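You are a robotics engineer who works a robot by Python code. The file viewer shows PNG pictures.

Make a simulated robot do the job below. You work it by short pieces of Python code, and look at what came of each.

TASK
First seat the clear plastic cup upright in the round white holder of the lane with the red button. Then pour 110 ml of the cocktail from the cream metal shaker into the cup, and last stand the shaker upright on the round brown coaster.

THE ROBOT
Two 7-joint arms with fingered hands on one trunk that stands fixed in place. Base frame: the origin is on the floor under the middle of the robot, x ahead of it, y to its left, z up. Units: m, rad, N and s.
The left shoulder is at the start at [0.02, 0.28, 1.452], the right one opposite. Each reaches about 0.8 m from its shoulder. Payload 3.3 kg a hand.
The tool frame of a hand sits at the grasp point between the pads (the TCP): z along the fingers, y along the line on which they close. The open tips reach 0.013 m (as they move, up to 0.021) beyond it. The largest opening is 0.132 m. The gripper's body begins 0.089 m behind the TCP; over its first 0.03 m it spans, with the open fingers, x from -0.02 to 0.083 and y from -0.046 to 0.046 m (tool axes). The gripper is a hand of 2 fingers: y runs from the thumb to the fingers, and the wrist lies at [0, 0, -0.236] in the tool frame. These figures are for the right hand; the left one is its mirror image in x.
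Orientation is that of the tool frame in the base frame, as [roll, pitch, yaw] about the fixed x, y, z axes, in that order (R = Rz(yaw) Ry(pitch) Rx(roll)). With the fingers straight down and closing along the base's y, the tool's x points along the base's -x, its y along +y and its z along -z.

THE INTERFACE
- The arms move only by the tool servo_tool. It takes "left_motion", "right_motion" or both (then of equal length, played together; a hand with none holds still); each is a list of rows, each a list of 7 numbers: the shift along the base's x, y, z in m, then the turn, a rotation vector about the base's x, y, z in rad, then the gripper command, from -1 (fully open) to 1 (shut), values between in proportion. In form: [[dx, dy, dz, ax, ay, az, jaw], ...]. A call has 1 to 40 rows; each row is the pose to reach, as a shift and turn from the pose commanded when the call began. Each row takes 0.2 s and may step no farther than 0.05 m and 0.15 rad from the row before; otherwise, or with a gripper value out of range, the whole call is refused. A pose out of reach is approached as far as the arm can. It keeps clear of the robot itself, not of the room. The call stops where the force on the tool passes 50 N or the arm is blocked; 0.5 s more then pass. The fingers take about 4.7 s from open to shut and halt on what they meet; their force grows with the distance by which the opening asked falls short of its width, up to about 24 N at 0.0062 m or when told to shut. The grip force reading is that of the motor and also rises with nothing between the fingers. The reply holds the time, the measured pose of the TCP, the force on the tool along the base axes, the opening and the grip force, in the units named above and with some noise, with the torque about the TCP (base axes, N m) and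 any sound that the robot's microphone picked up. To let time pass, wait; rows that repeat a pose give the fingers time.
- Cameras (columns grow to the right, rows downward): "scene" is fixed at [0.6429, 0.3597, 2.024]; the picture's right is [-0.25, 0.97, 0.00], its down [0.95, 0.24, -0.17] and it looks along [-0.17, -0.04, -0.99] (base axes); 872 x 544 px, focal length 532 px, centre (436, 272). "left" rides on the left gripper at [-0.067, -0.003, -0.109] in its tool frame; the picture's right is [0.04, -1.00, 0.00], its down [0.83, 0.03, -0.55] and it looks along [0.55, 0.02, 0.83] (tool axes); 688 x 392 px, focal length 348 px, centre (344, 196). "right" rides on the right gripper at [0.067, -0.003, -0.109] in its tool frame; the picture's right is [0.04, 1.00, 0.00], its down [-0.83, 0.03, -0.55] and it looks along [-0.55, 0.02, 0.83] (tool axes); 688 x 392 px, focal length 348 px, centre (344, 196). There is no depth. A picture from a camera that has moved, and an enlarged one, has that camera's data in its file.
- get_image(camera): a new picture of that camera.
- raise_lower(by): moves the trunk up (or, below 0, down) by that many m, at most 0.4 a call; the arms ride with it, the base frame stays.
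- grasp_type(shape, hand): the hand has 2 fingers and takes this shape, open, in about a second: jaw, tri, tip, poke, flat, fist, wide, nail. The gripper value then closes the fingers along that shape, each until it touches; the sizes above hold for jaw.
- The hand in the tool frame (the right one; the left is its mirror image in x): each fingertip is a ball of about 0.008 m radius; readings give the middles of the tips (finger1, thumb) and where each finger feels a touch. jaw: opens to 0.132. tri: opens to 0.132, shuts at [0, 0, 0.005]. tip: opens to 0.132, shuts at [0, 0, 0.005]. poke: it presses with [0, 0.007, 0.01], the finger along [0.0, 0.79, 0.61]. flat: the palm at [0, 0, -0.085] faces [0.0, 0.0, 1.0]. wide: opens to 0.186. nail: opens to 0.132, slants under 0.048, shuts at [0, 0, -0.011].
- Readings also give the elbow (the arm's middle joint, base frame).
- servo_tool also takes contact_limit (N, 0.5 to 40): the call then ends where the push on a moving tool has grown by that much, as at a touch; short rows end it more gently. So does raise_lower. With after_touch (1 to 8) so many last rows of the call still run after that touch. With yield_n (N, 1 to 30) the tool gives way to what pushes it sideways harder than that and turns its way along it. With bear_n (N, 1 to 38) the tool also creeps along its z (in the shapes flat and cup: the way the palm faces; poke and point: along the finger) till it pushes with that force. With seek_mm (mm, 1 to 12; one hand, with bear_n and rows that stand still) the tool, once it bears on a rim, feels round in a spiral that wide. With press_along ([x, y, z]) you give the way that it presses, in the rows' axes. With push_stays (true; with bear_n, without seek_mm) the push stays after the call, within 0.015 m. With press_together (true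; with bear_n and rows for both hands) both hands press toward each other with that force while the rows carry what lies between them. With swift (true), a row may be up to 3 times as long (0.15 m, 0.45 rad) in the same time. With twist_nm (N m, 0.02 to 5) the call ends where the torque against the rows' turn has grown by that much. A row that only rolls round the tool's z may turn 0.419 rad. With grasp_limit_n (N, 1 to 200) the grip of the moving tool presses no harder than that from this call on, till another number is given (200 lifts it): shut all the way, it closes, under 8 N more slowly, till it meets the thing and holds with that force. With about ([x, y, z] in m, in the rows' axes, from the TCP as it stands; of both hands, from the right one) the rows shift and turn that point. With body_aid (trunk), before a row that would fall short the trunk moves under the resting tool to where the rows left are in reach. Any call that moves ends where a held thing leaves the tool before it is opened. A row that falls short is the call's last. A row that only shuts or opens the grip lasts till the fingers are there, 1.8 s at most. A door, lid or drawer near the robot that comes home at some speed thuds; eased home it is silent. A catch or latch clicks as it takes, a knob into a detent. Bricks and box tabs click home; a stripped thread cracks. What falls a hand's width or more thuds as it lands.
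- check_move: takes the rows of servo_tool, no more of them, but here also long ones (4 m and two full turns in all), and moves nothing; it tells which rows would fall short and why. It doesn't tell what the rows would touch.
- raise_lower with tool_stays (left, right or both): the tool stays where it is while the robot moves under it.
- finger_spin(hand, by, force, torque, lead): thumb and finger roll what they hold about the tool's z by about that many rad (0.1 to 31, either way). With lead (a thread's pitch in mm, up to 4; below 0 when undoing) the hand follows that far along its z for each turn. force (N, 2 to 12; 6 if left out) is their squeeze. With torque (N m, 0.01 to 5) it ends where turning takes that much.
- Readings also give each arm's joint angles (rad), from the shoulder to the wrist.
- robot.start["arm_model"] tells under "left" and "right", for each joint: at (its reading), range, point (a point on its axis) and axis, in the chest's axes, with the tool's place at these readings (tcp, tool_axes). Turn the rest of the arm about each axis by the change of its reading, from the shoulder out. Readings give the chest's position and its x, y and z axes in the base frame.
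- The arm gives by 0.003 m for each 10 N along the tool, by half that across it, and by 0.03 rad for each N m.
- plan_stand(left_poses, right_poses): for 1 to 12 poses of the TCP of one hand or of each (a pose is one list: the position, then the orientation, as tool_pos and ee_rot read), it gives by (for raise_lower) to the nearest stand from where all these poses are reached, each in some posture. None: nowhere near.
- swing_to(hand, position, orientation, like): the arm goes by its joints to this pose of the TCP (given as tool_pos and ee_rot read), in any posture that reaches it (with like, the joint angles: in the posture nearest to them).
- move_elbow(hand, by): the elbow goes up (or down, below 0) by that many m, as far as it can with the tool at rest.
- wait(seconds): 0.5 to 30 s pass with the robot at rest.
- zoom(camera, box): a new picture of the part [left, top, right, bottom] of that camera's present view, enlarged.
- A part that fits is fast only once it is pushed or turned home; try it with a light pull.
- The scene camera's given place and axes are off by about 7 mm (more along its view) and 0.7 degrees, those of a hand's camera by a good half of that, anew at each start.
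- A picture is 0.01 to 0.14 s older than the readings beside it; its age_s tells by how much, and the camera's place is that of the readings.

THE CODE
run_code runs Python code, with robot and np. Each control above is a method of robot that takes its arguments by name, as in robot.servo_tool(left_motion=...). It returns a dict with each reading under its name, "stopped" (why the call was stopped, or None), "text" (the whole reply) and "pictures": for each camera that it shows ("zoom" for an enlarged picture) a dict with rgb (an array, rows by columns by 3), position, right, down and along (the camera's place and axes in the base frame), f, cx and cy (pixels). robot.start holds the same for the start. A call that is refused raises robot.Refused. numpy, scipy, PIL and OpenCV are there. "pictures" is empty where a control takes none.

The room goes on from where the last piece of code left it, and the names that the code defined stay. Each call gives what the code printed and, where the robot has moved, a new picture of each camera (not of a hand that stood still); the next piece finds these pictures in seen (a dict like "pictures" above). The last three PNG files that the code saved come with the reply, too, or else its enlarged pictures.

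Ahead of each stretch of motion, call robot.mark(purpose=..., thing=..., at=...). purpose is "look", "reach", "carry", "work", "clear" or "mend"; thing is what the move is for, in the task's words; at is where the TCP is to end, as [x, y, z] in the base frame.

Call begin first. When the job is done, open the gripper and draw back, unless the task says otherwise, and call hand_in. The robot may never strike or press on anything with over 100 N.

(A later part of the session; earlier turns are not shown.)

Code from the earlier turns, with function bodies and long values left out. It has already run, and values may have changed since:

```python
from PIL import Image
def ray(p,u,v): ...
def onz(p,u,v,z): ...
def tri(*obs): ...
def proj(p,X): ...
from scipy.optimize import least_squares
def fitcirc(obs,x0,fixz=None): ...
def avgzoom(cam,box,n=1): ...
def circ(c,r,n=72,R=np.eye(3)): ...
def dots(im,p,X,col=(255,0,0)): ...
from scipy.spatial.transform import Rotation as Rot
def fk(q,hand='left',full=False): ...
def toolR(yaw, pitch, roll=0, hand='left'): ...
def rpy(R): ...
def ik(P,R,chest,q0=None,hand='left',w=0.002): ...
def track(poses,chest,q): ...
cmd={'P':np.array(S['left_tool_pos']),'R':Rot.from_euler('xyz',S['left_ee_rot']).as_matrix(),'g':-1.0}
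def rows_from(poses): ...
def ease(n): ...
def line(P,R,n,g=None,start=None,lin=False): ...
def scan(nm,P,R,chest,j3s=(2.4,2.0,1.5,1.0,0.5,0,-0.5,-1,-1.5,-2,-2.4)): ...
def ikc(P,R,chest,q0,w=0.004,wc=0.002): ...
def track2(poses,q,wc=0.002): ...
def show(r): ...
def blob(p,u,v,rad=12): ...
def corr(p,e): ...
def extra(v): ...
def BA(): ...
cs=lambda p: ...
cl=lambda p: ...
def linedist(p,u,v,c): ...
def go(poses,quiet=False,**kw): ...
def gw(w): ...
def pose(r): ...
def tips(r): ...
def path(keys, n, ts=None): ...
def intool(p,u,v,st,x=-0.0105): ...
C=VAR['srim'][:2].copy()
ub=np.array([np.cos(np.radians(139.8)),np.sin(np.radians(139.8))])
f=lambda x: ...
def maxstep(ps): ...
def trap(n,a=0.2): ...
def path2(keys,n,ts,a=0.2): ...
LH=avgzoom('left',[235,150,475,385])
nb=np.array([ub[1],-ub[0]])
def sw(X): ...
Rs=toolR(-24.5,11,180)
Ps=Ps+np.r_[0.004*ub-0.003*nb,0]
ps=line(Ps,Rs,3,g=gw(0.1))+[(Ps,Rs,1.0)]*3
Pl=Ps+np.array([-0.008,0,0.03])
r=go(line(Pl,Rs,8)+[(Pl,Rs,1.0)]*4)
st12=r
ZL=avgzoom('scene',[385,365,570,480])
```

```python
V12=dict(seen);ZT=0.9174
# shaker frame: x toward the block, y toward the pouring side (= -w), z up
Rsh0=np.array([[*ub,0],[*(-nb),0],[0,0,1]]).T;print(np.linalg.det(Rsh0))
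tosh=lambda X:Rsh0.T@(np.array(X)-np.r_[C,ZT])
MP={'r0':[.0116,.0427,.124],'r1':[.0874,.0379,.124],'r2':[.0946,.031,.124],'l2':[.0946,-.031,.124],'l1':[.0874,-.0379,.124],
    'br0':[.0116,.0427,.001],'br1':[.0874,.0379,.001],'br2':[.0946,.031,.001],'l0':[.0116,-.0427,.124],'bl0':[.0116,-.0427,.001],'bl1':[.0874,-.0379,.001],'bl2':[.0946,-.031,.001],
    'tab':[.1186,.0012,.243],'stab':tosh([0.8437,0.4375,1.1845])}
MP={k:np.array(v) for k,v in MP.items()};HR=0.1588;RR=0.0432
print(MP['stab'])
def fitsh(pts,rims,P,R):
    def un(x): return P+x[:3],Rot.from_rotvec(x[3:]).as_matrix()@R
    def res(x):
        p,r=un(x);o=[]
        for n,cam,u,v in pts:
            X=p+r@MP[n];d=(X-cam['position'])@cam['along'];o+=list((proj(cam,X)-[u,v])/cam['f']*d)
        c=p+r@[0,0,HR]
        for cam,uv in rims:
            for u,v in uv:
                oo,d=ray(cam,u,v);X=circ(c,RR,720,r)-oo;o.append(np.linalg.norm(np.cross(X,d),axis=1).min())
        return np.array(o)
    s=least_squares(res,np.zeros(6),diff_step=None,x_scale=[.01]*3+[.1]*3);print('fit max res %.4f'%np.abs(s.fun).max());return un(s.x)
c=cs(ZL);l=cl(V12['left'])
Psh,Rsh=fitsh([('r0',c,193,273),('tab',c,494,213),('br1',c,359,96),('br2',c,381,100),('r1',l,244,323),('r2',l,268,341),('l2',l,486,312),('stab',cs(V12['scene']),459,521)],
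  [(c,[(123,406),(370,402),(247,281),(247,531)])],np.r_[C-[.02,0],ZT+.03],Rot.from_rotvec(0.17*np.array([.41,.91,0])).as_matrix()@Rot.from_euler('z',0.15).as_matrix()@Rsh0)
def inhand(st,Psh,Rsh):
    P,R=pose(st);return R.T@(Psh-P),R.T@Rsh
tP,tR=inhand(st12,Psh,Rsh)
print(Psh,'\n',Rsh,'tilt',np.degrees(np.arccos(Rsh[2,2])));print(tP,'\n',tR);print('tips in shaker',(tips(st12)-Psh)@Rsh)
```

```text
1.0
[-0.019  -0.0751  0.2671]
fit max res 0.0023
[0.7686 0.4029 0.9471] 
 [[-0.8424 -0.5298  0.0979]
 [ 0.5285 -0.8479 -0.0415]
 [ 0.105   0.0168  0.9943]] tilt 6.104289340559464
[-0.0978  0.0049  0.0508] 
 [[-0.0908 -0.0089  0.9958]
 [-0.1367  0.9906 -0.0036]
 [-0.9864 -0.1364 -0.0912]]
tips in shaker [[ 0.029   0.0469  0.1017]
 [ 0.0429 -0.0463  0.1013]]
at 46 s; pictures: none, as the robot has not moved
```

```python
ZC0=avgzoom('scene',[530,282,675,372],4)
print('cup rim',fitcirc([(cl(LH),[(202,148),(478,148),(340,25),(338,270)])],[.496,.657,.98,.041],fixz=0.9865))
CUP=np.array([0.4960,0.6568]);ZRIM=0.9875
def pourR(psi,th):
    # tool orientation with the shaker tilted by th toward azimuth psi-90, lowest rim point along the closing axis
    zs=tR[:,2];ys=np.array([0,1.,0]);ys=ys-zs*(ys@zs);ys/=np.linalg.norm(ys);B=np.c_[np.cross(ys,zs),ys,zs]
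    a=np.radians(psi-90);d=np.array([np.cos(a),np.sin(a),0]);t=np.radians(th);e=np.array([0,0,1.])
    Z=e*np.cos(t)+d*np.sin(t);Y=d*np.cos(t)-e*np.sin(t)
    return np.c_[np.cross(Y,Z),Y,Z]@B.T,tP+zs*HR+ys*RR,d
def pourpose(psi,th,h,back=0.013):
    R,lip,d=pourR(psi,th);return np.r_[CUP,ZRIM+h]-back*d-R@lip,R,1.0
def shpts():
    X=[circ([0,0,h],RR,36) for h in np.linspace(0,HR,17)]
    for h in np.linspace(0,.124,9):
        for s_ in np.linspace(.0116,.0946,7):
            w=.0427-(s_-.0116)*.063;X.append(np.array([[s_,w,h],[s_,-w,h]]))
    return np.vstack(X)
SHP=shpts()
def clear(P,R):
    X=P+(tP+SHP@tR.T)@R.T
    F=P+np.array([[0,.056,.005],[0,.066,-.017],[0,.071,-.05],[-.083,0,-.109],[-.07,.018,-.109]])@R.T
    X=np.vstack([X,F]);rho=np.hypot(*(X[:,:2]-CUP).T)
    dc=np.hypot(np.maximum(rho-.0414,0),np.maximum(X[:,2]-ZRIM,0)).min()
    return round(float(dc),3),round(float(X[:,2].min()-ZT),3)
for th,h in((0,.19),(20,.17),(40,.115),(55,.065),(65,.04),(70,.03),(75,.025),(83,.022)):
    P,R,_=pourpose(25,th,h);print(th,P,clear(P,R),'wrist',P-0.236*R[:,2])
dn=np.array([0,0,.15])
for psi in(15,25,35):
    seq=[(np.array([.6,.62,1.17]),pourR(0,10)[0],1),pourpose(psi,40,.115),pourpose(psi,70,.03),pourpose(psi,88,.025),pourpose(psi,40,.115),(np.array([.56,.5,1.11]),pourR(5,0)[0],1),(np.array([.56,.12,1.03]),pourR(-35,0)[0],1)]
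    print(psi,robot.check_move(left_motion=rows_from([(P-dn,R,g) for P,R,g in seq]))['text'])
```

```text
cup rim (array([0.4988, 0.6569, 0.9865, 0.0417]), np.float64(4.555328124225544e-07))
0 [0.4326 0.6942 1.1207] (0.031, 0.101) wrist [0.2196 0.5948 1.1423]
20 [0.4256 0.7092 1.1205] (0.033, 0.091) wrist [0.2157 0.6032 1.1407]
40 [0.4219 0.7172 1.0897] (0.052, 0.063) wrist [0.2147 0.6053 1.1061]
55 [0.4215 0.7179 1.0591] (0.036, 0.044) wrist [0.216  0.6026 1.0713]
65 [0.4225 0.7159 1.0468] (0.024, 0.043) wrist [0.2177 0.5988 1.0558]
70 [0.4233 0.7141 1.043 ] (0.019, 0.046) wrist [0.2188 0.5964 1.0502]
75 [0.4243 0.7118 1.0439] (0.017, 0.054) wrist [0.2201 0.5937 1.0494]
83 [0.4265 0.7073 1.05  ] (0.018, 0.063) wrist [0.2225 0.5886 1.0525]
15 every row is in reach
left fingertips at the last pose, as now bent (base frame): [[0.538, 0.077, 0.879], [0.59, 0.155, 0.88]]
25 every row is in reach
left fingertips at the last pose, as now bent (base frame): [[0.538, 0.077, 0.879], [0.59, 0.155, 0.88]]
35 every row is in reach
left fingertips at the last pose, as now bent (base frame): [[0.538, 0.077, 0.879], [0.59, 0.155, 0.88]]
at 46 s; pictures: scene, 108_zoom.png, 109_zoom.png, 110_zoom.png
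```

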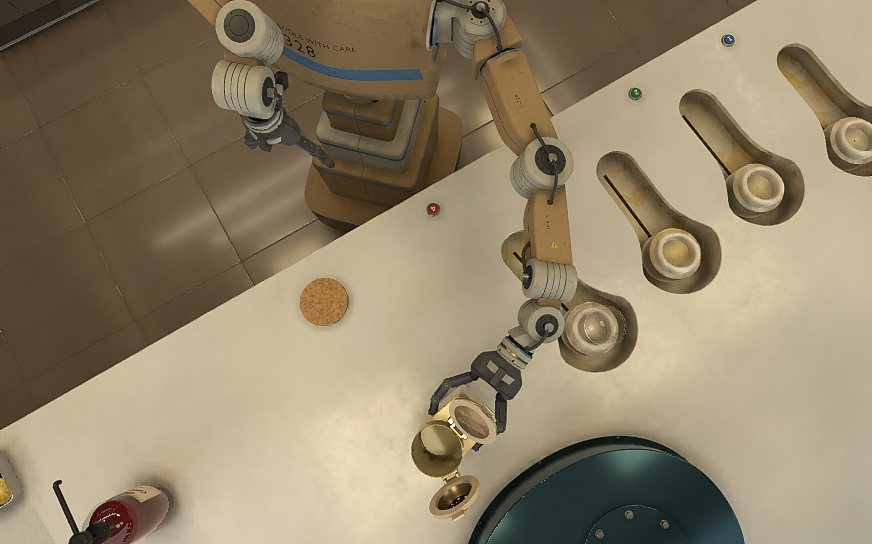

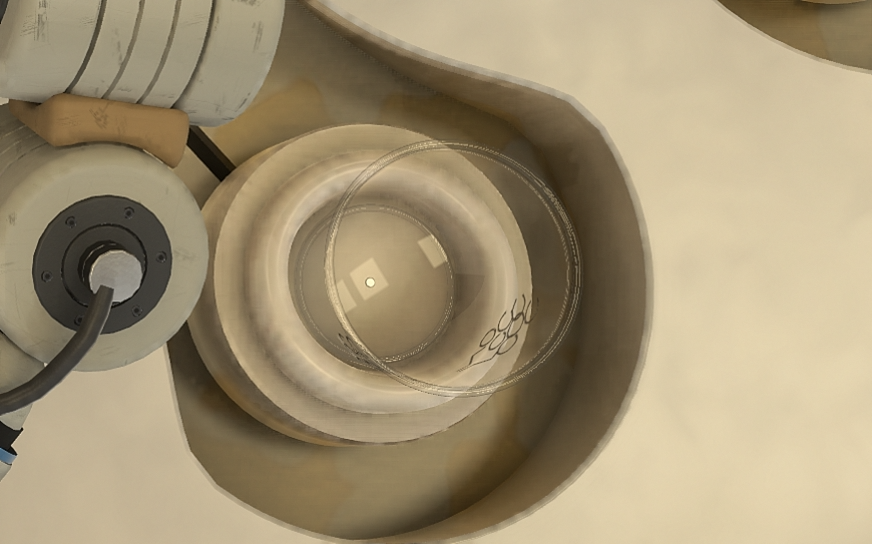

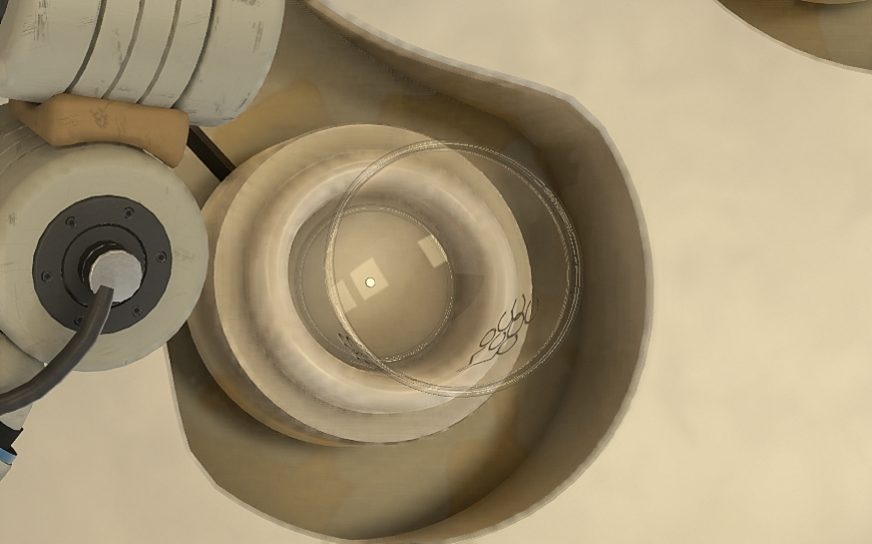

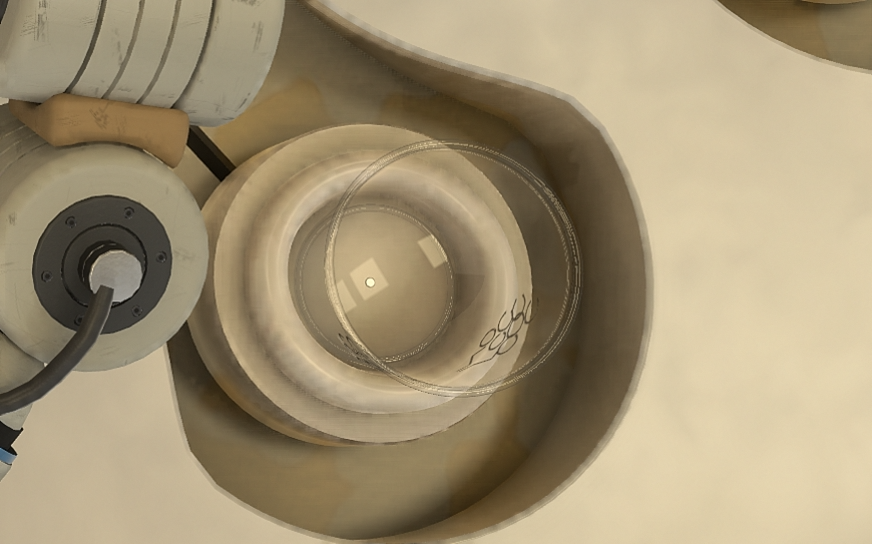

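```python
PSI=25
P55,R55,_=pourpose(PSI,55,.068)
robot.mark(purpose='carry',thing='cream metal shaker',at=P55.tolist())
r=robot.raise_lower(by=0.13);print(r['stopped'],r['left_tool_pos'],r['left_width'],r['left_contact_force'],r['left_elbow'])
cmd['P']=cmd['P']+[0,0,0.13]
def ypr(R):
    z=R[:,2];yaw=np.degrees(np.arctan2(z[1],z[0]));p=np.degrees(np.arcsin(-z[2]));M=toolR(yaw,p).T@R
    return [yaw,p,np.degrees(np.arctan2(M[1,0],M[0,0]))%360]
key=lambda P,R,g=1:[*P,*ypr(R),g]
keys=[key(cmd['P'],cmd['R']),key([0.60,0.59,1.175],pourR(0,0)[0]),key([0.465,0.705,1.145],pourR(20,10)[0]),key(*pourpose(PSI,36,.132)),key(P55,R55)]
print(np.array(keys))
ps=path2(keys,40,[0,.28,.58,.82,1],a=.25)
print(maxstep(ps),np.min([clear(P,R) for P,R,_ in ps],0));t=robot.check_move(left_motion=rows_from(ps))['text'];print(t)
if r['stopped'] is None and t.startswith('every'):
    r=go(ps);st13=r
    ZM=avgzoom('scene',[530,260,740,400])
```

```text
None [0.743, 0.421, 1.1822] 0.0792 [-0.2, -0.4, -6.0] [0.2769, 0.4269, 1.2564]
[[  0.7406   0.4189   1.183  -24.5     11.     180.       1.    ]
 [  0.6      0.59     1.175    0.0191   5.2298 180.2092   1.    ]
 [  0.465    0.705    1.145   20.9294   5.1468 190.2501   1.    ]
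 [  0.4223   0.7162   1.1016  28.095    4.2178 216.3224   1.    ]
 [  0.4215   0.7179   1.0621  29.2988   2.9813 235.3203   1.    ]]
(np.float64(0.025369088471426222), 0.07401830388023002) [0.036 0.047]
every row is in reach
left fingertips at the last pose, as now bent (base frame): [[0.438, 0.696, 1.023], [0.414, 0.744, 1.101]]
t 56.9 stopped None
  left_tool_pos [0.4209, 0.7175, 1.063]
  left_ee_rot [-1.638, -0.604, -1.02]
  left_contact_force [-0.5, 0.7, -5.5]
  left_torque [-0.13, 0.01, 0.04]
  left_width 0.0789
  left_grasp_force 24.1
  left_shape jaw
  left_fingertips [[-0.0001, 0.0481, 0.0061], [-0.0003, -0.0459, 0.0049]]
  left_touch [[0.0, 0.0426, 0.0069], [0.0002, -0.041, 0.0051]]
  left_joint angles [0.503, 1.611, -1.482, 1.621, 0.935, -0.522, -0.948]
  left_elbow [0.0295, 0.5729, 1.249]
  left joints allow a turn about the tool's z of [1.92, -3.84]
  chest position [0.0061, 0.0043, 1.2607]
["left joints allow a turn about the tool's z of: [1.92, -3.84]"]
at 57 s; pictures: scene, right, left, 118_zoom.png
```

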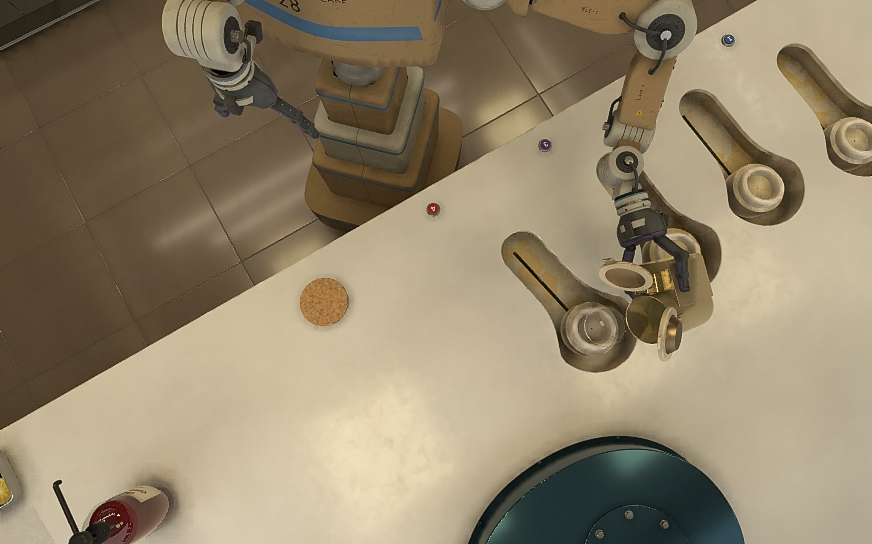

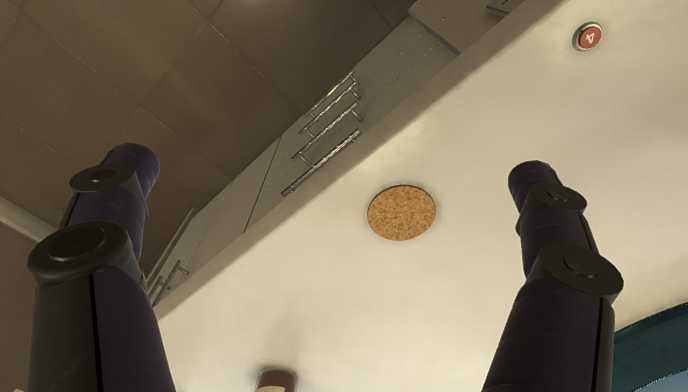

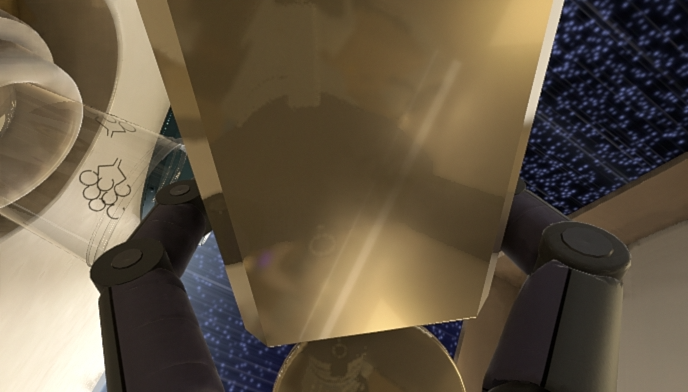

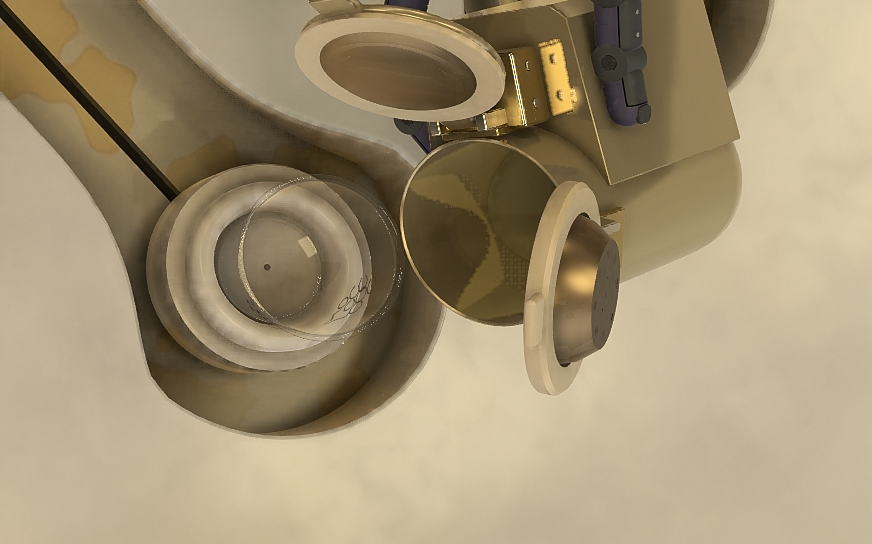

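```python
V13=dict(seen)
c=cs(ZM);l=cl(V13['left']);P,R=pose(st13)
Psh,Rsh=fitsh([('l0',c,611,185),('bl0',c,739,138),('l1',c,568,17),('r1',l,247,329),('r2',l,268,346),('l2',l,476,317),('l1',l,491,297)],
  [(c,[(400,222),(468,139),(510,325),(440,300),(530,160)])],P+R@tP,R@tR)
tP2,tR2=inhand(st13,Psh,Rsh)
print(Psh,'\n',Rsh,'tilt',np.degrees(np.arccos(Rsh[2,2])));print(tP2,'\n',tR2,np.degrees(Rot.from_matrix(tR2@tR.T).as_rotvec()));print('tips in shaker',(tips(st13)-Psh)@Rsh)
X=circ(Psh+Rsh@[0,0,HR],RR,360,Rsh);print('lip',X[X[:,2].argmin()])
def overlay(p,cam,Psh,Rsh,name):
    im=np.ascontiguousarray(p['rgb'].copy());dots(im,cam,circ(Psh+Rsh@[0,0,HR],RR,48,Rsh));dots(im,cam,np.array([Psh+Rsh@v for v in MP.values()]),(0,0,255))
    dots(im,cam,circ([*CUP,ZRIM-.001],.0414,36),(0,255,0));Image.fromarray(im).save(name)
overlay(ZM,c,Psh,Rsh,'a.png')
w=robot.wait(seconds=6);print(w['text']);W0=[w]
LJ=robot.get_image(camera='left')['pictures']['left'];overlay(LJ,cl(LJ),Psh,Rsh,'b.png')
```

```text
fit max res 0.0014
[0.4124 0.8096 0.997 ] 
 [[-0.8907  0.1432  0.4315]
 [-0.4295 -0.5764 -0.6952]
 [ 0.1492 -0.8045  0.5749]] tilt 54.9099288347253
[-0.1057  0.0045  0.0414] 
 [[ 0.0023  0.009   1.    ]
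 [-0.1132  0.9935 -0.0087]
 [-0.9936 -0.1132  0.0033]] [ 1.3414 -5.4275 -0.3486]
tips in shaker [[ 0.0303  0.0483  0.1051]
 [ 0.0422 -0.045   0.1057]]
lip [0.4944 0.6783 1.053 ]
t: 62.9
left_tool_pos: [0.421, 0.7176, 1.0631]
left_ee_rot: [-1.636, -0.604, -1.019]
left_contact_force: [0.1, 0.2, -6.0]
left_mean force: [0.06, -0.07, -5.98]
left_torque: [-0.12, 0.02, 0.01]
left_width: 0.0782
left_grasp_force: 23.6
left_shape: jaw
left_fingertips: [[-0.0002, 0.0479, 0.0053], [-0.0001, -0.0451, 0.0049]]
left_touch: [[-0.0001, 0.0437, 0.0054], [0.0009, -0.0409, 0.0057]]
left_joint angles: [0.503, 1.611, -1.482, 1.621, 0.935, -0.522, -0.948]
left_elbow: [0.0295, 0.5729, 1.249]
right_tool_pos: [0.3463, 0.0071, 1.2282]
right_ee_rot: [-3.139, 0.0, -3.14]
right_contact_force: [0.2, 0.4, -0.3]
right_mean force: [0.04, -0.05, -0.03]
right_torque: [-0.01, -0.01, 0.0]
right_width: 0.1317
right_grasp_force: 0.0
right_shape: jaw
right_fingertips: [[0.0, 0.0738, 0.005], [-0.0001, -0.0738, 0.005]]
right_joint angles: [2.658, -0.319, -2.18, 1.206, -0.942, 1.281, 1.625]
right_elbow: [0.1641, -0.1663, 1.4939]
trunk travel left (down, up): [-0.543, 0.218]
chest position: [0.0061, 0.0043, 1.2607]
chest axes: [[0.9999, -0.0001, -0.0143], [0.0, 1.0, -0.0038], [0.0143, 0.0038, 0.9999]]
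at 63 s; pictures: scene, a.png, b.png
```

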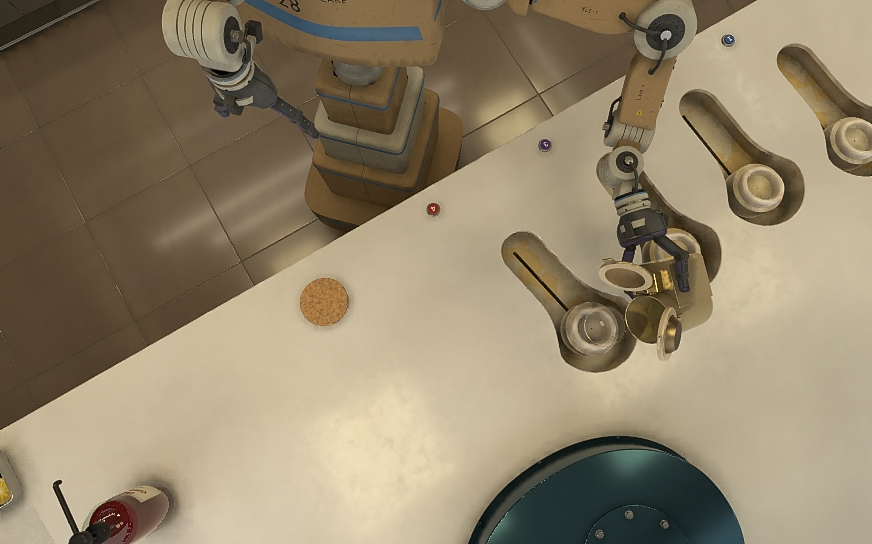

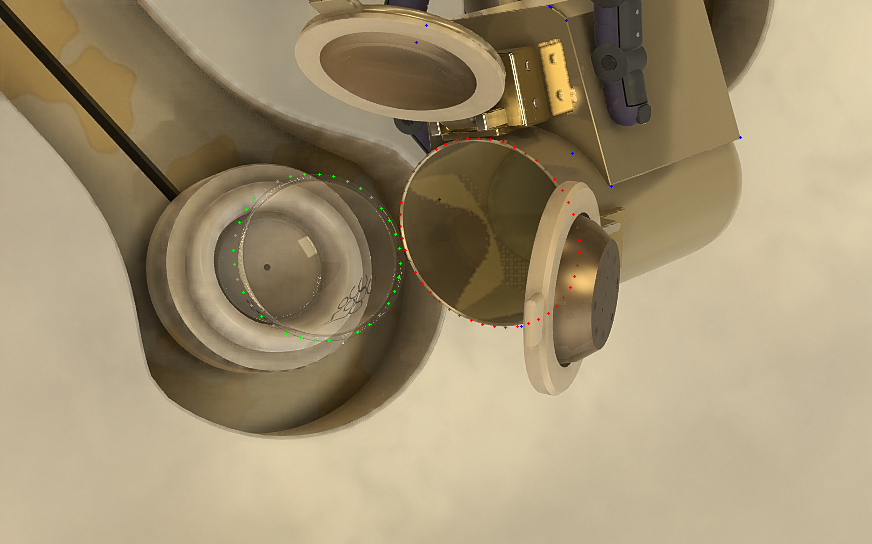

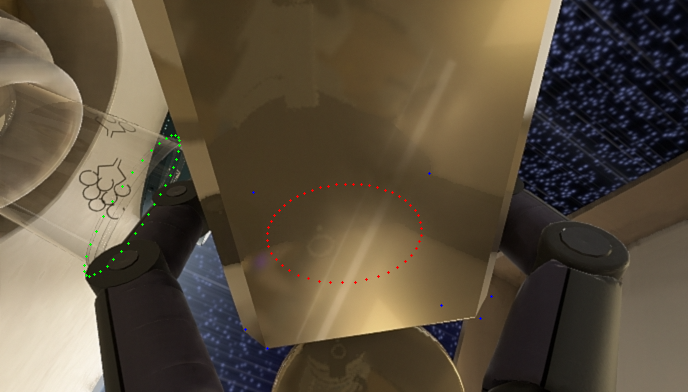

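```python
ZN=avgzoom('scene',[605,285,725,360],3)
Image.fromarray(np.clip((ZN['rgb']/255.)**0.6*290-20,0,255).astype(np.uint8)).save('a.png')
RI=0.0420;HF=0.002
def volsh(level,th,ri=RI):
    # level: height of the surface over the lip (negative below), tilt th
    y=np.linspace(-ri,ri,801);t=np.radians(th)
    h=HR+(level-(ri-y)*np.sin(t))/np.cos(t)
    return np.trapezoid(2*np.sqrt(np.maximum(ri*ri-y*y,0))*np.clip(h-HF,0,HR-HF),y)*1e6
def wallhit(cam,u,v,Psh,Rsh):
    o,d=ray(cam,u,v);o2=Rsh.T@(o-Psh);d2=Rsh.T@d
    t=np.roots([d2[:2]@d2[:2],2*o2[:2]@d2[:2],o2[:2]@o2[:2]-RI**2]).max();return o+t*d,o2+t*d2
X=circ(Psh+Rsh@[0,0,HR],RI,360,Rsh);lipz=X[:,2].min()
for u,v in((487,210),(492,180),(495,238),(515,258)):
    a,b=wallhit(cs(ZM),u,v,Psh,Rsh);print(a,b,volsh(a[2]-lipz,54.9))
print({th:round(volsh(0,th)) for th in range(62,88,1)})
```

```text
[0.4572 0.725  1.0134] [-0.001   0.042   0.0876] 164.5104294383751
[0.4421 0.7247 1.0133] [0.0125 0.0401 0.0812] 163.60251683985112
[0.4698 0.7307 1.0148] [-0.0146  0.0394  0.0898] 174.8179431943596
[0.4772 0.7415 1.0159] [-0.0256  0.0333  0.0862] 183.6013531766826
{62: 431, 63: 412, 64: 393, 65: 374, 66: 354, 67: 335, 68: 315, 69: 296, 70: 276, 71: 257, 72: 239, 73: 220, 74: 202, 75: 184, 76: 167, 77: 150, 78: 134, 79: 118, 80: 103, 81: 89, 82: 75, 83: 61, 84: 49, 85: 38, 86: 27, 87: 18}
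at 63 s; pictures: a.png
```

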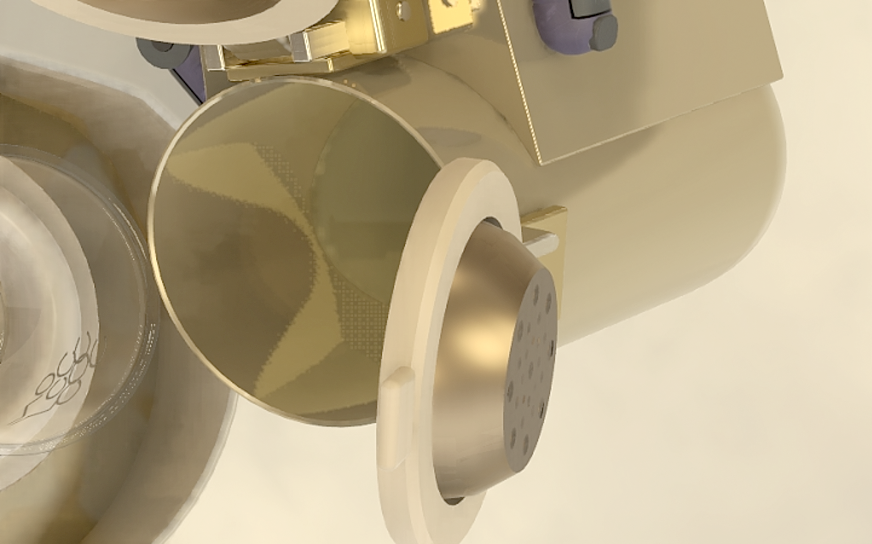

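```python
# add the last degree of creep about the pinch
dR=Rot.from_euler('y',-0.8,degrees=True).as_matrix();pv=np.array([0,0,.0055])
tP,tR=pv+dR@(tP2-pv),dR@tR2
CUP=np.array([0.4955,0.6578]);PSI=28
keys=[key(cmd['P'],cmd['R']),key(*pourpose(PSI+1,66,.041)),key(*pourpose(PSI,74,.025))]
ps=path2(keys,14,[0,.55,1],a=.4)
print(maxstep(ps),[clear(P,R) for P,R,_ in ps[-4:]])
robot.mark(purpose='work',thing='cocktail from the cream metal shaker into the cup',at=pourpose(PSI,83,.022)[0].tolist())
r=go(ps);st14=r
BOX=[545,268,715,374]
ZO=avgzoom('scene',BOX)
```

```text
(np.float64(0.003253220960484849), 0.04280528896310161) [(0.019, 0.05), (0.018, 0.051), (0.017, 0.051), (0.017, 0.051)]
t 65.8 stopped None
  left_tool_pos [0.4212, 0.706, 1.0436]
  left_ee_rot [-1.564, -0.272, -1.1]
  left_contact_force [-0.4, 0.4, -6.8]
  left_torque [-0.17, 0.06, -0.01]
  left_width 0.0772
  left_grasp_force 23.9
  left_shape jaw
  left_fingertips [[0.0005, 0.0492, 0.0055], [-0.0001, -0.0451, 0.0049]]
  left_touch [[0.0, 0.044, 0.0061], [-0.0006, -0.0387, 0.0043]]
  left_joint angles [0.452, 1.501, -1.52, 1.515, 1.098, -0.476, -1.321]
  left_elbow [0.0419, 0.5704, 1.2216]
  left joints allow a turn about the tool's z of [1.571, -4.189]
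  chest position [0.0061, 0.0043, 1.2607]
["left joints allow a turn about the tool's z of: [1.571, -4.189]"]
at 66 s; pictures: scene, left, 127_zoom.png
```

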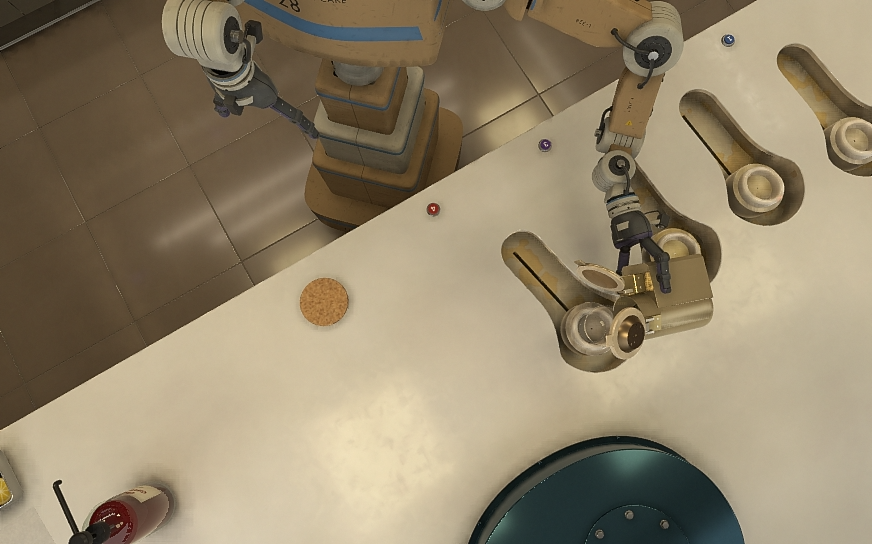

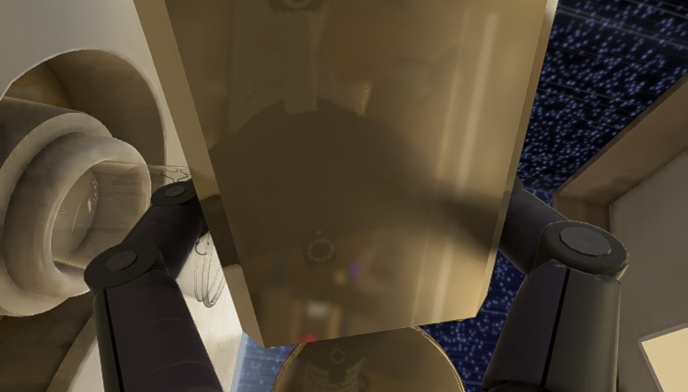

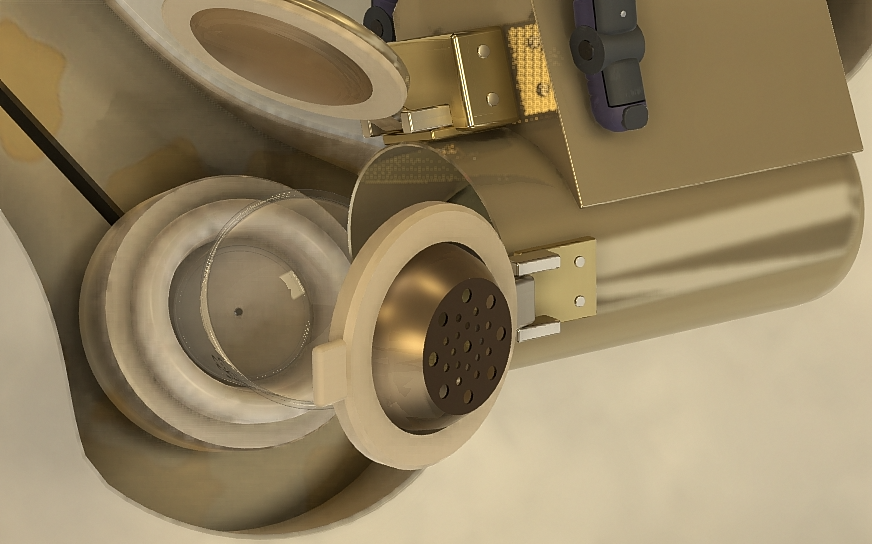

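```python
V14=dict(seen)
c=cs(ZO);l=cl(V14['left']);P,R=pose(st14)
Psh,Rsh=fitsh([('l0',c,582,207),('bl0',c,863,150),('r1',l,243,330),('r2',l,262,347),('l2',l,475,317),('l1',l,487,297)],
  [(c,[(347,220),(362,170),(408,142),(460,170),(485,210)])],P+R@tP,R@tR)
tP2,tR2=inhand(st14,Psh,Rsh)
print('tilt',np.degrees(np.arccos(Rsh[2,2])),tP2-tP,np.degrees(Rot.from_matrix(tR2@tR.T).as_rotvec()));print('tips in shaker',(tips(st14)-Psh)@Rsh)
X=circ(Psh+Rsh@[0,0,HR],RR,360,Rsh);print('lip',X[X[:,2].argmin()],X[X[:,2].argmin()][:2]-CUP)
ZCB=0.8965
def cupvol(h): 
    hh=np.linspace(0.0015,h,200);return np.trapezoid(np.pi*(0.0282+0.109*hh)**2,hh)*1e6
print({h:round(cupvol(h/1000)) for h in (10,20,25,30,35,38,39,40,42)})
def levels(p,cam,name,hs=(0.0,0.02,0.0393),n=36):
    im=np.ascontiguousarray(p['rgb'].copy())
    for h,col in zip(hs,((0,0,255),(0,255,0),(255,0,0))):dots(im,cam,circ([*CUP,ZCB+h],0.0282+0.109*h,n),col)
    dots(im,cam,circ([*CUP,ZRIM-.001],.0414,n),(255,255,0));Image.fromarray(im).save(name)
def camat(p,st,P2,R2):
    P,R=pose(st);T=R2@R.T;q=dict(p);q.update(position=P2+T@(p['position']-P),right=T@p['right'],down=T@p['down'],along=T@p['along']);return q
levels(ZO,c,'a.png');levels(V14['left'],l,'b.png');levels(V14['left'],camat(l,st14,*pourpose(PSI,83,.022)[:2]),'c.png')
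```

```text
fit max res 0.0007
tilt 74.31883378826967 [0.0028 0.0011 0.0037] [-0.2026  1.7587  0.3938]
tips in shaker [[ 0.0313  0.0479  0.1044]
 [ 0.0429 -0.0457  0.104 ]]
lip [0.4881 0.6656 1.0121] [-0.0074  0.0078]
{10: 22, 20: 50, 25: 65, 30: 80, 35: 96, 38: 106, 39: 109, 40: 112, 42: 119}
at 66 s; pictures: a.png, b.png, c.png
```

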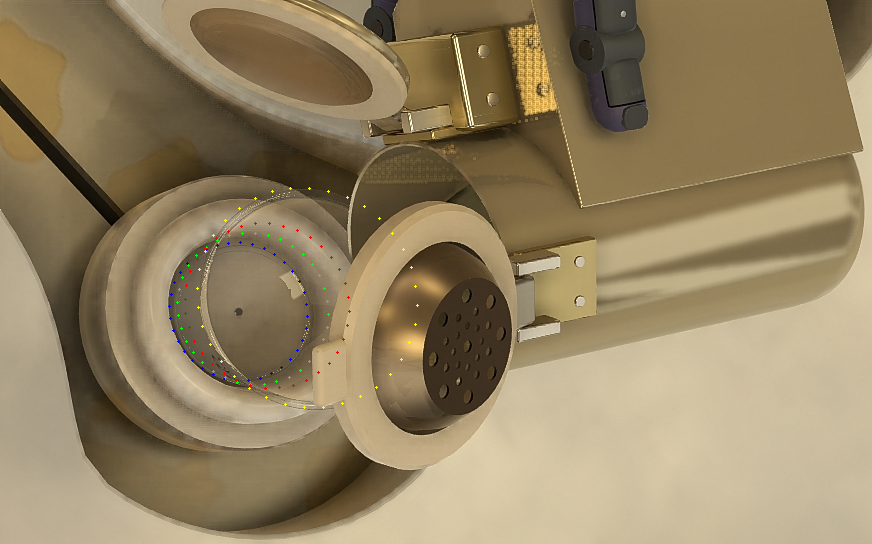

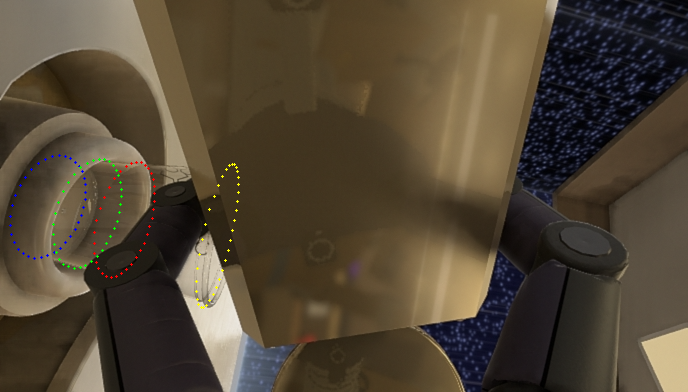

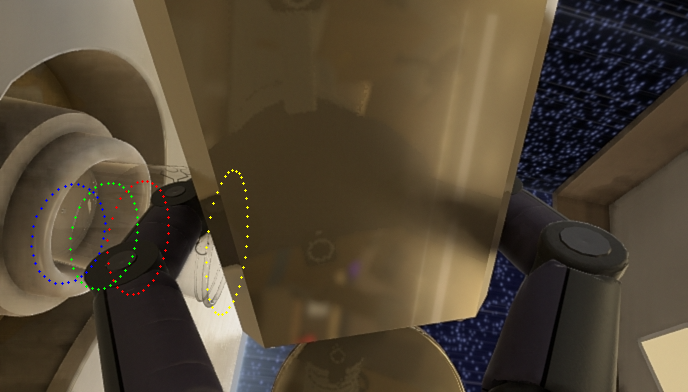

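```python
tP,tR=tP2,tR2;CUP=np.array([0.4962,0.6582])
def tilt(th0,th1,n,hold,h0=.025,h1=.022):
    off=cmd['P']-pourpose(PSI,th0,h0)[0];dr=Rot.from_matrix(cmd['R']@pourpose(PSI,th0,h0)[1].T).as_rotvec();ps=[]
    for s in trap(n,.25):
        P,R,g=pourpose(PSI,th0+(th1-th0)*s,h0+(h1-h0)*s);ps.append((P+off*(1-s),Rot.from_rotvec(dr*(1-s)).as_matrix()@R,g))
    return ps+[ps[-1]]*hold
a=Rsh[:,2];PSI=float(np.degrees(np.arctan2(a[1],a[0]))+90);print(PSI)
LBOX=[0,140,250,310]
LK0=avgzoom('left',LBOX)
r=go(tilt(74,80,20,12));st15=r
ZP=avgzoom('scene',BOX);LK=avgzoom('left',LBOX)
Image.fromarray(ZP['rgb']).save('a.png');Image.fromarray(LK['rgb']).save('b.png');levels(LK,cl(LK),'c.png')
```

```text
26.176190153078494
t 73.4 stopped None
  left_tool_pos [0.4239, 0.7053, 1.0475]
  left_ee_rot [-1.576, -0.177, -1.096]
  left_contact_force [-0.2, -0.5, -5.0]
  left_mean force [0.12, -0.12, -5.62]
  left_torque [-0.11, 0.06, -0.01]
  left_width 0.0773
  left_grasp_force 23.9
  left_shape jaw
  left_fingertips [[0.0005, 0.0492, 0.0055], [-0.0001, -0.0451, 0.0049]]
  left_touch [[0.0012, 0.0435, 0.0065], [0.0008, -0.039, 0.0043]]
  left_joint angles [0.463, 1.518, -1.511, 1.532, 1.066, -0.476, -1.412]
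  left_elbow [0.0442, 0.5707, 1.2257]
  left joints allow a turn about the tool's z of [1.571, -4.363]
  chest position [0.0061, 0.0042, 1.2607]
["left joints allow a turn about the tool's z of: [1.571, -4.363]"]
at 74 s; pictures: scene, left, a.png, b.png, c.png
```

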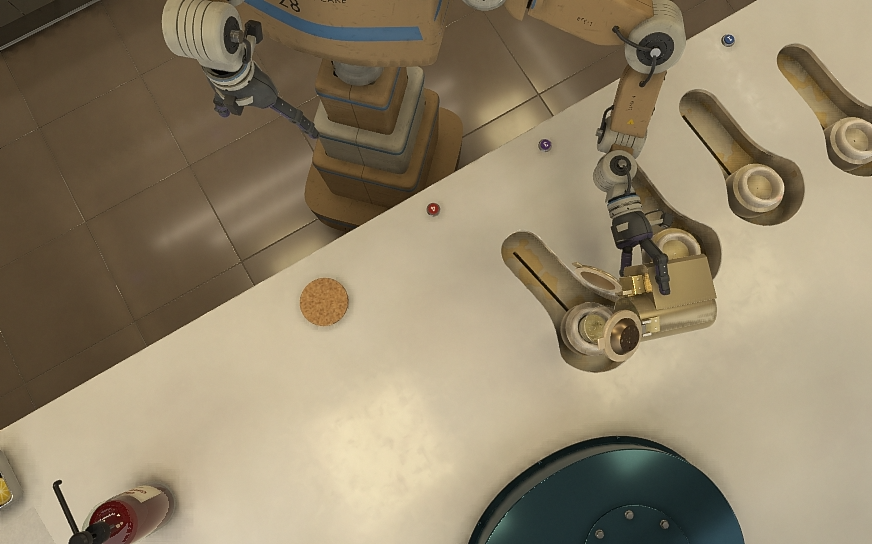

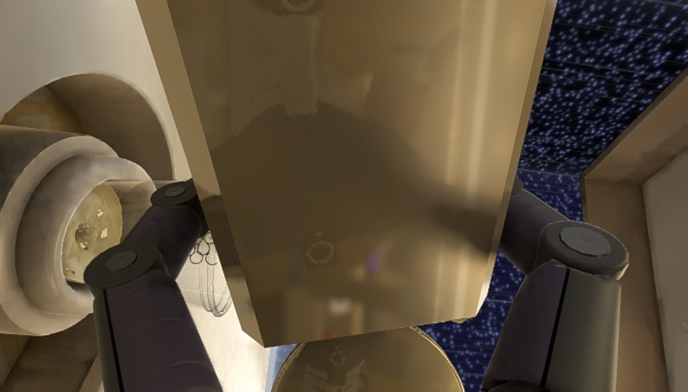

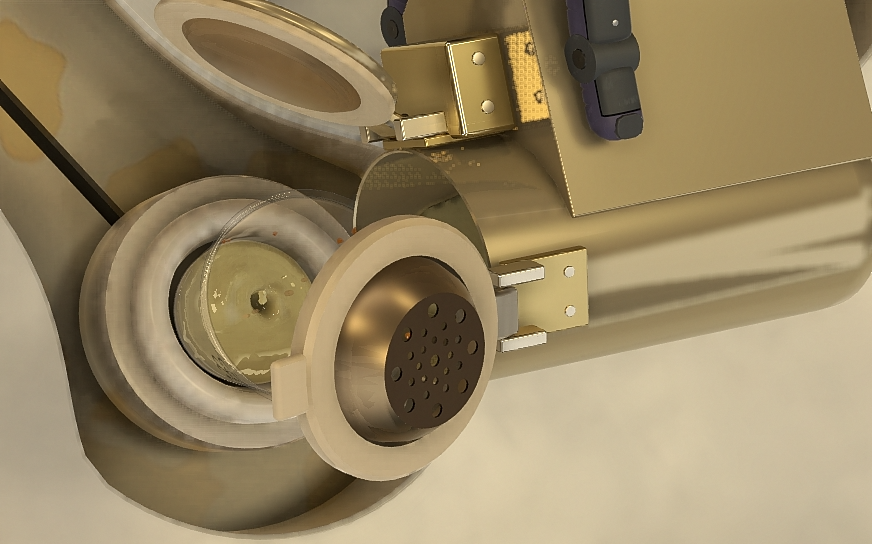

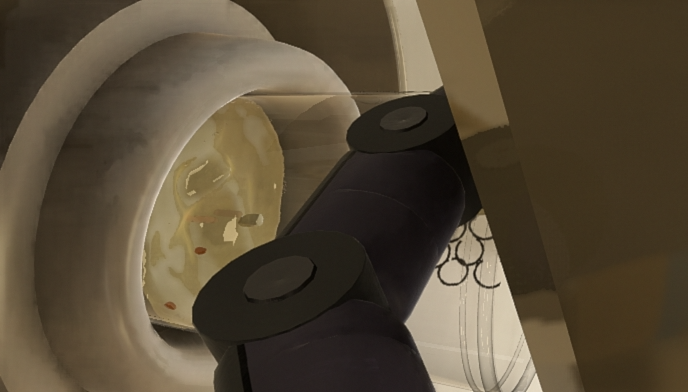

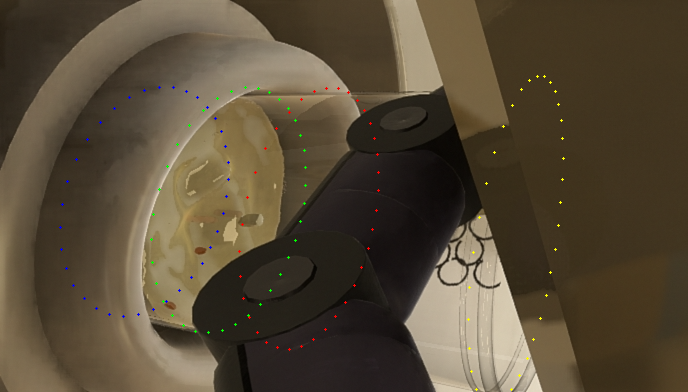

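```python
r=go(tilt(80,83,12,16,.022,.02));st16=r
ZQ=avgzoom('scene',BOX);LL=avgzoom('left',[0,160,260,335])
Image.fromarray(ZQ['rgb']).save('a.png');Image.fromarray(LL['rgb']).save('b.png');levels(LL,cl(LL),'c.png',hs=(.02,.03,.0393))
```

```text
t 82.2 stopped None
  left_tool_pos [0.4253, 0.7055, 1.048]
  left_ee_rot [-1.573, -0.12, -1.097]
  left_contact_force [0.4, -0.3, -5.1]
  left_mean force [0.02, -0.02, -5.24]
  left_torque [-0.12, 0.01, 0.02]
  left_width 0.0772
  left_grasp_force 23.6
  left_shape jaw
  left_fingertips [[0.0005, 0.0492, 0.0055], [-0.0001, -0.0451, 0.0049]]
  left_touch [[-0.0001, 0.0432, 0.0062], [-0.0001, -0.0393, 0.0055]]
  left_joint angles [0.464, 1.52, -1.508, 1.541, 1.068, -0.48, -1.477]
  left_elbow [0.0442, 0.5707, 1.2257]
  left joints allow a turn about the tool's z of [1.571, -4.363]
  chest position [0.0061, 0.0041, 1.2607]
["left joints allow a turn about the tool's z of: [1.571, -4.363]"]
at 82 s; pictures: scene, left, a.png, b.png, c.png
```

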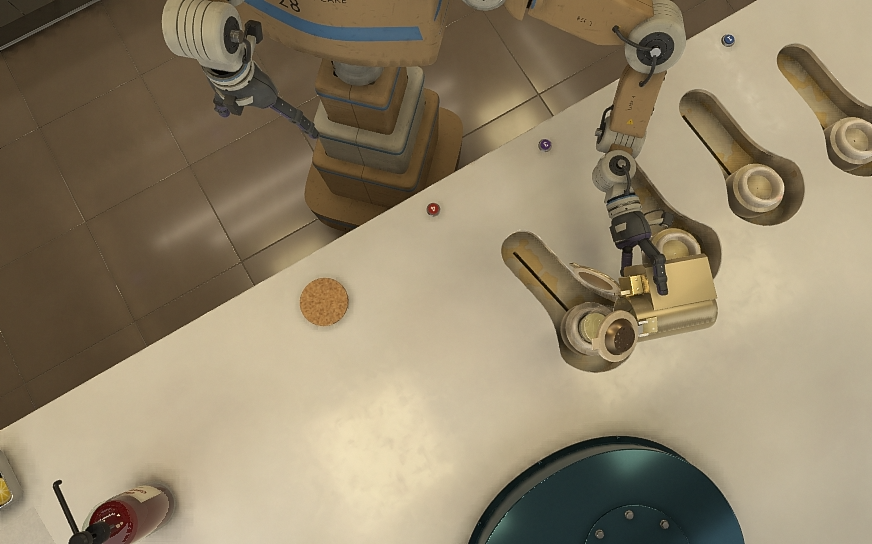

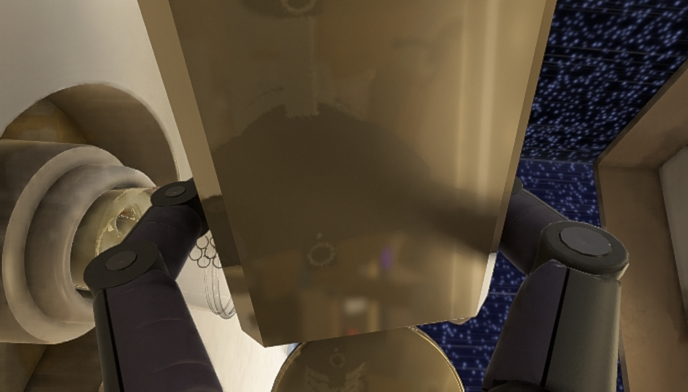

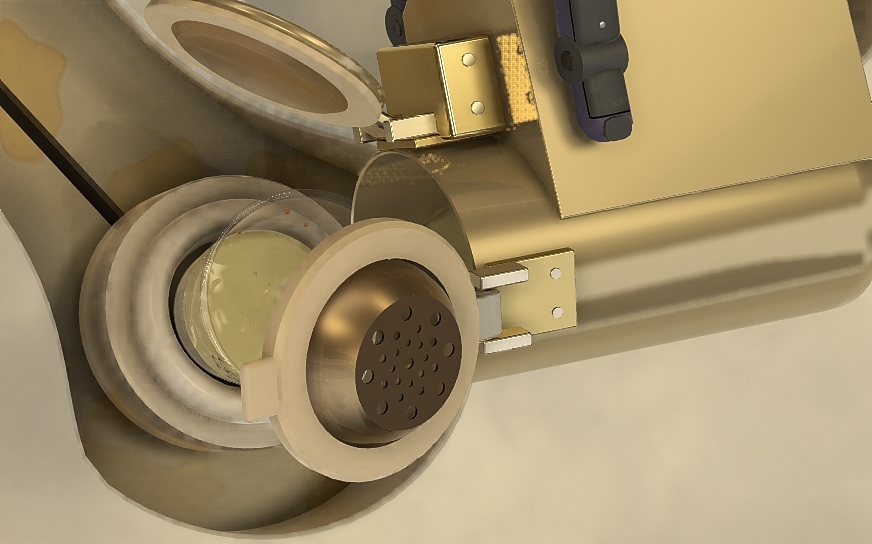

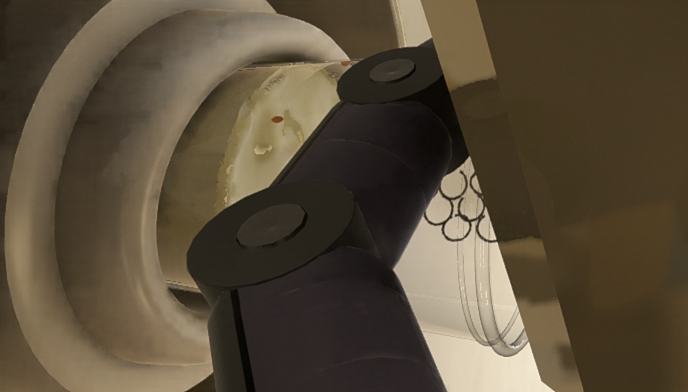

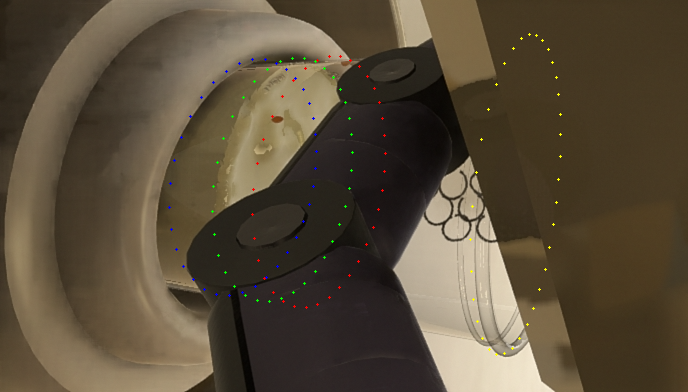

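```python
LB2=[60,175,175,260]
LM=avgzoom('left',LB2);ZR=avgzoom('scene',[560,295,640,355])
def conehit(cam,u,v,near=True,c=None):
    c=CUP if c is None else c
    o,d=ray(cam,u,v);o2=o-np.r_[c,ZCB];k=0.109;r0=0.0282+k*o2[2]
    ts=np.roots([d[:2]@d[:2]-(k*d[2])**2,2*(o2[:2]@d[:2]-r0*k*d[2]),o2[:2]@o2[:2]-r0**2]).real
    hs=[(o2+t*d)[2] for t in sorted(ts)];return hs[0] if near else hs[1]
# cup's place as the hand camera sees it, from the wall's two outlines
for u,v in((240,68),(335,62),(165,283),(450,337)):print(linedist(cl(LL),u,v,CUP))
print([round(conehit(cl(LL),u,v),4) for u,v in((216,190),(226,140),(245,100))])
print('scene rim',fitcirc([(cs(ZC0),[(325,268),(582,268),(453,139),(453,397)])],[.496,.657,.98,.04],fixz=.9865)[0],'bottom',fitcirc([(cs(ZC0),[(299,283),(454,283),(376,206),(376,362)])],[.496,.657,.98,.04],fixz=.898)[0])
for z in(.925,.9275,.93):print(fitcirc([(cs(ZQ),[(184,305),(260,230),(205,253),(310,247),(205,358)])],[.496,.657,.98,.04],fixz=z))
Image.fromarray(ZR['rgb']).save('a.png');Image.fromarray(LM['rgb']).save('b.png');levels(LM,cl(LM),'c.png',hs=(.02,.03,.0393))
```

```text
(np.float64(0.027640638968015722), np.float64(0.9109438629613174))
(np.float64(0.03074471510211176), np.float64(0.9353232188040009))
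(np.float64(0.028246268050471462), np.float64(0.9013785300413939))
(np.float64(0.037864531485140504), np.float64(0.9738108719130002))
[np.float64(0.0308), np.float64(0.0308), np.float64(0.031)]
scene rim [0.496  0.659  0.9865 0.0414] bottom [0.4959 0.6599 0.898  0.0271]
(array([0.4956, 0.6596, 0.925 , 0.0314]), np.float64(0.0002448929853723636))
(array([0.496 , 0.659 , 0.9275, 0.0313]), np.float64(0.00024433313977809124))
(array([0.4963, 0.6583, 0.93  , 0.0313]), np.float64(0.00024377235698561095))
at 85 s; pictures: a.png, b.png, c.png
```

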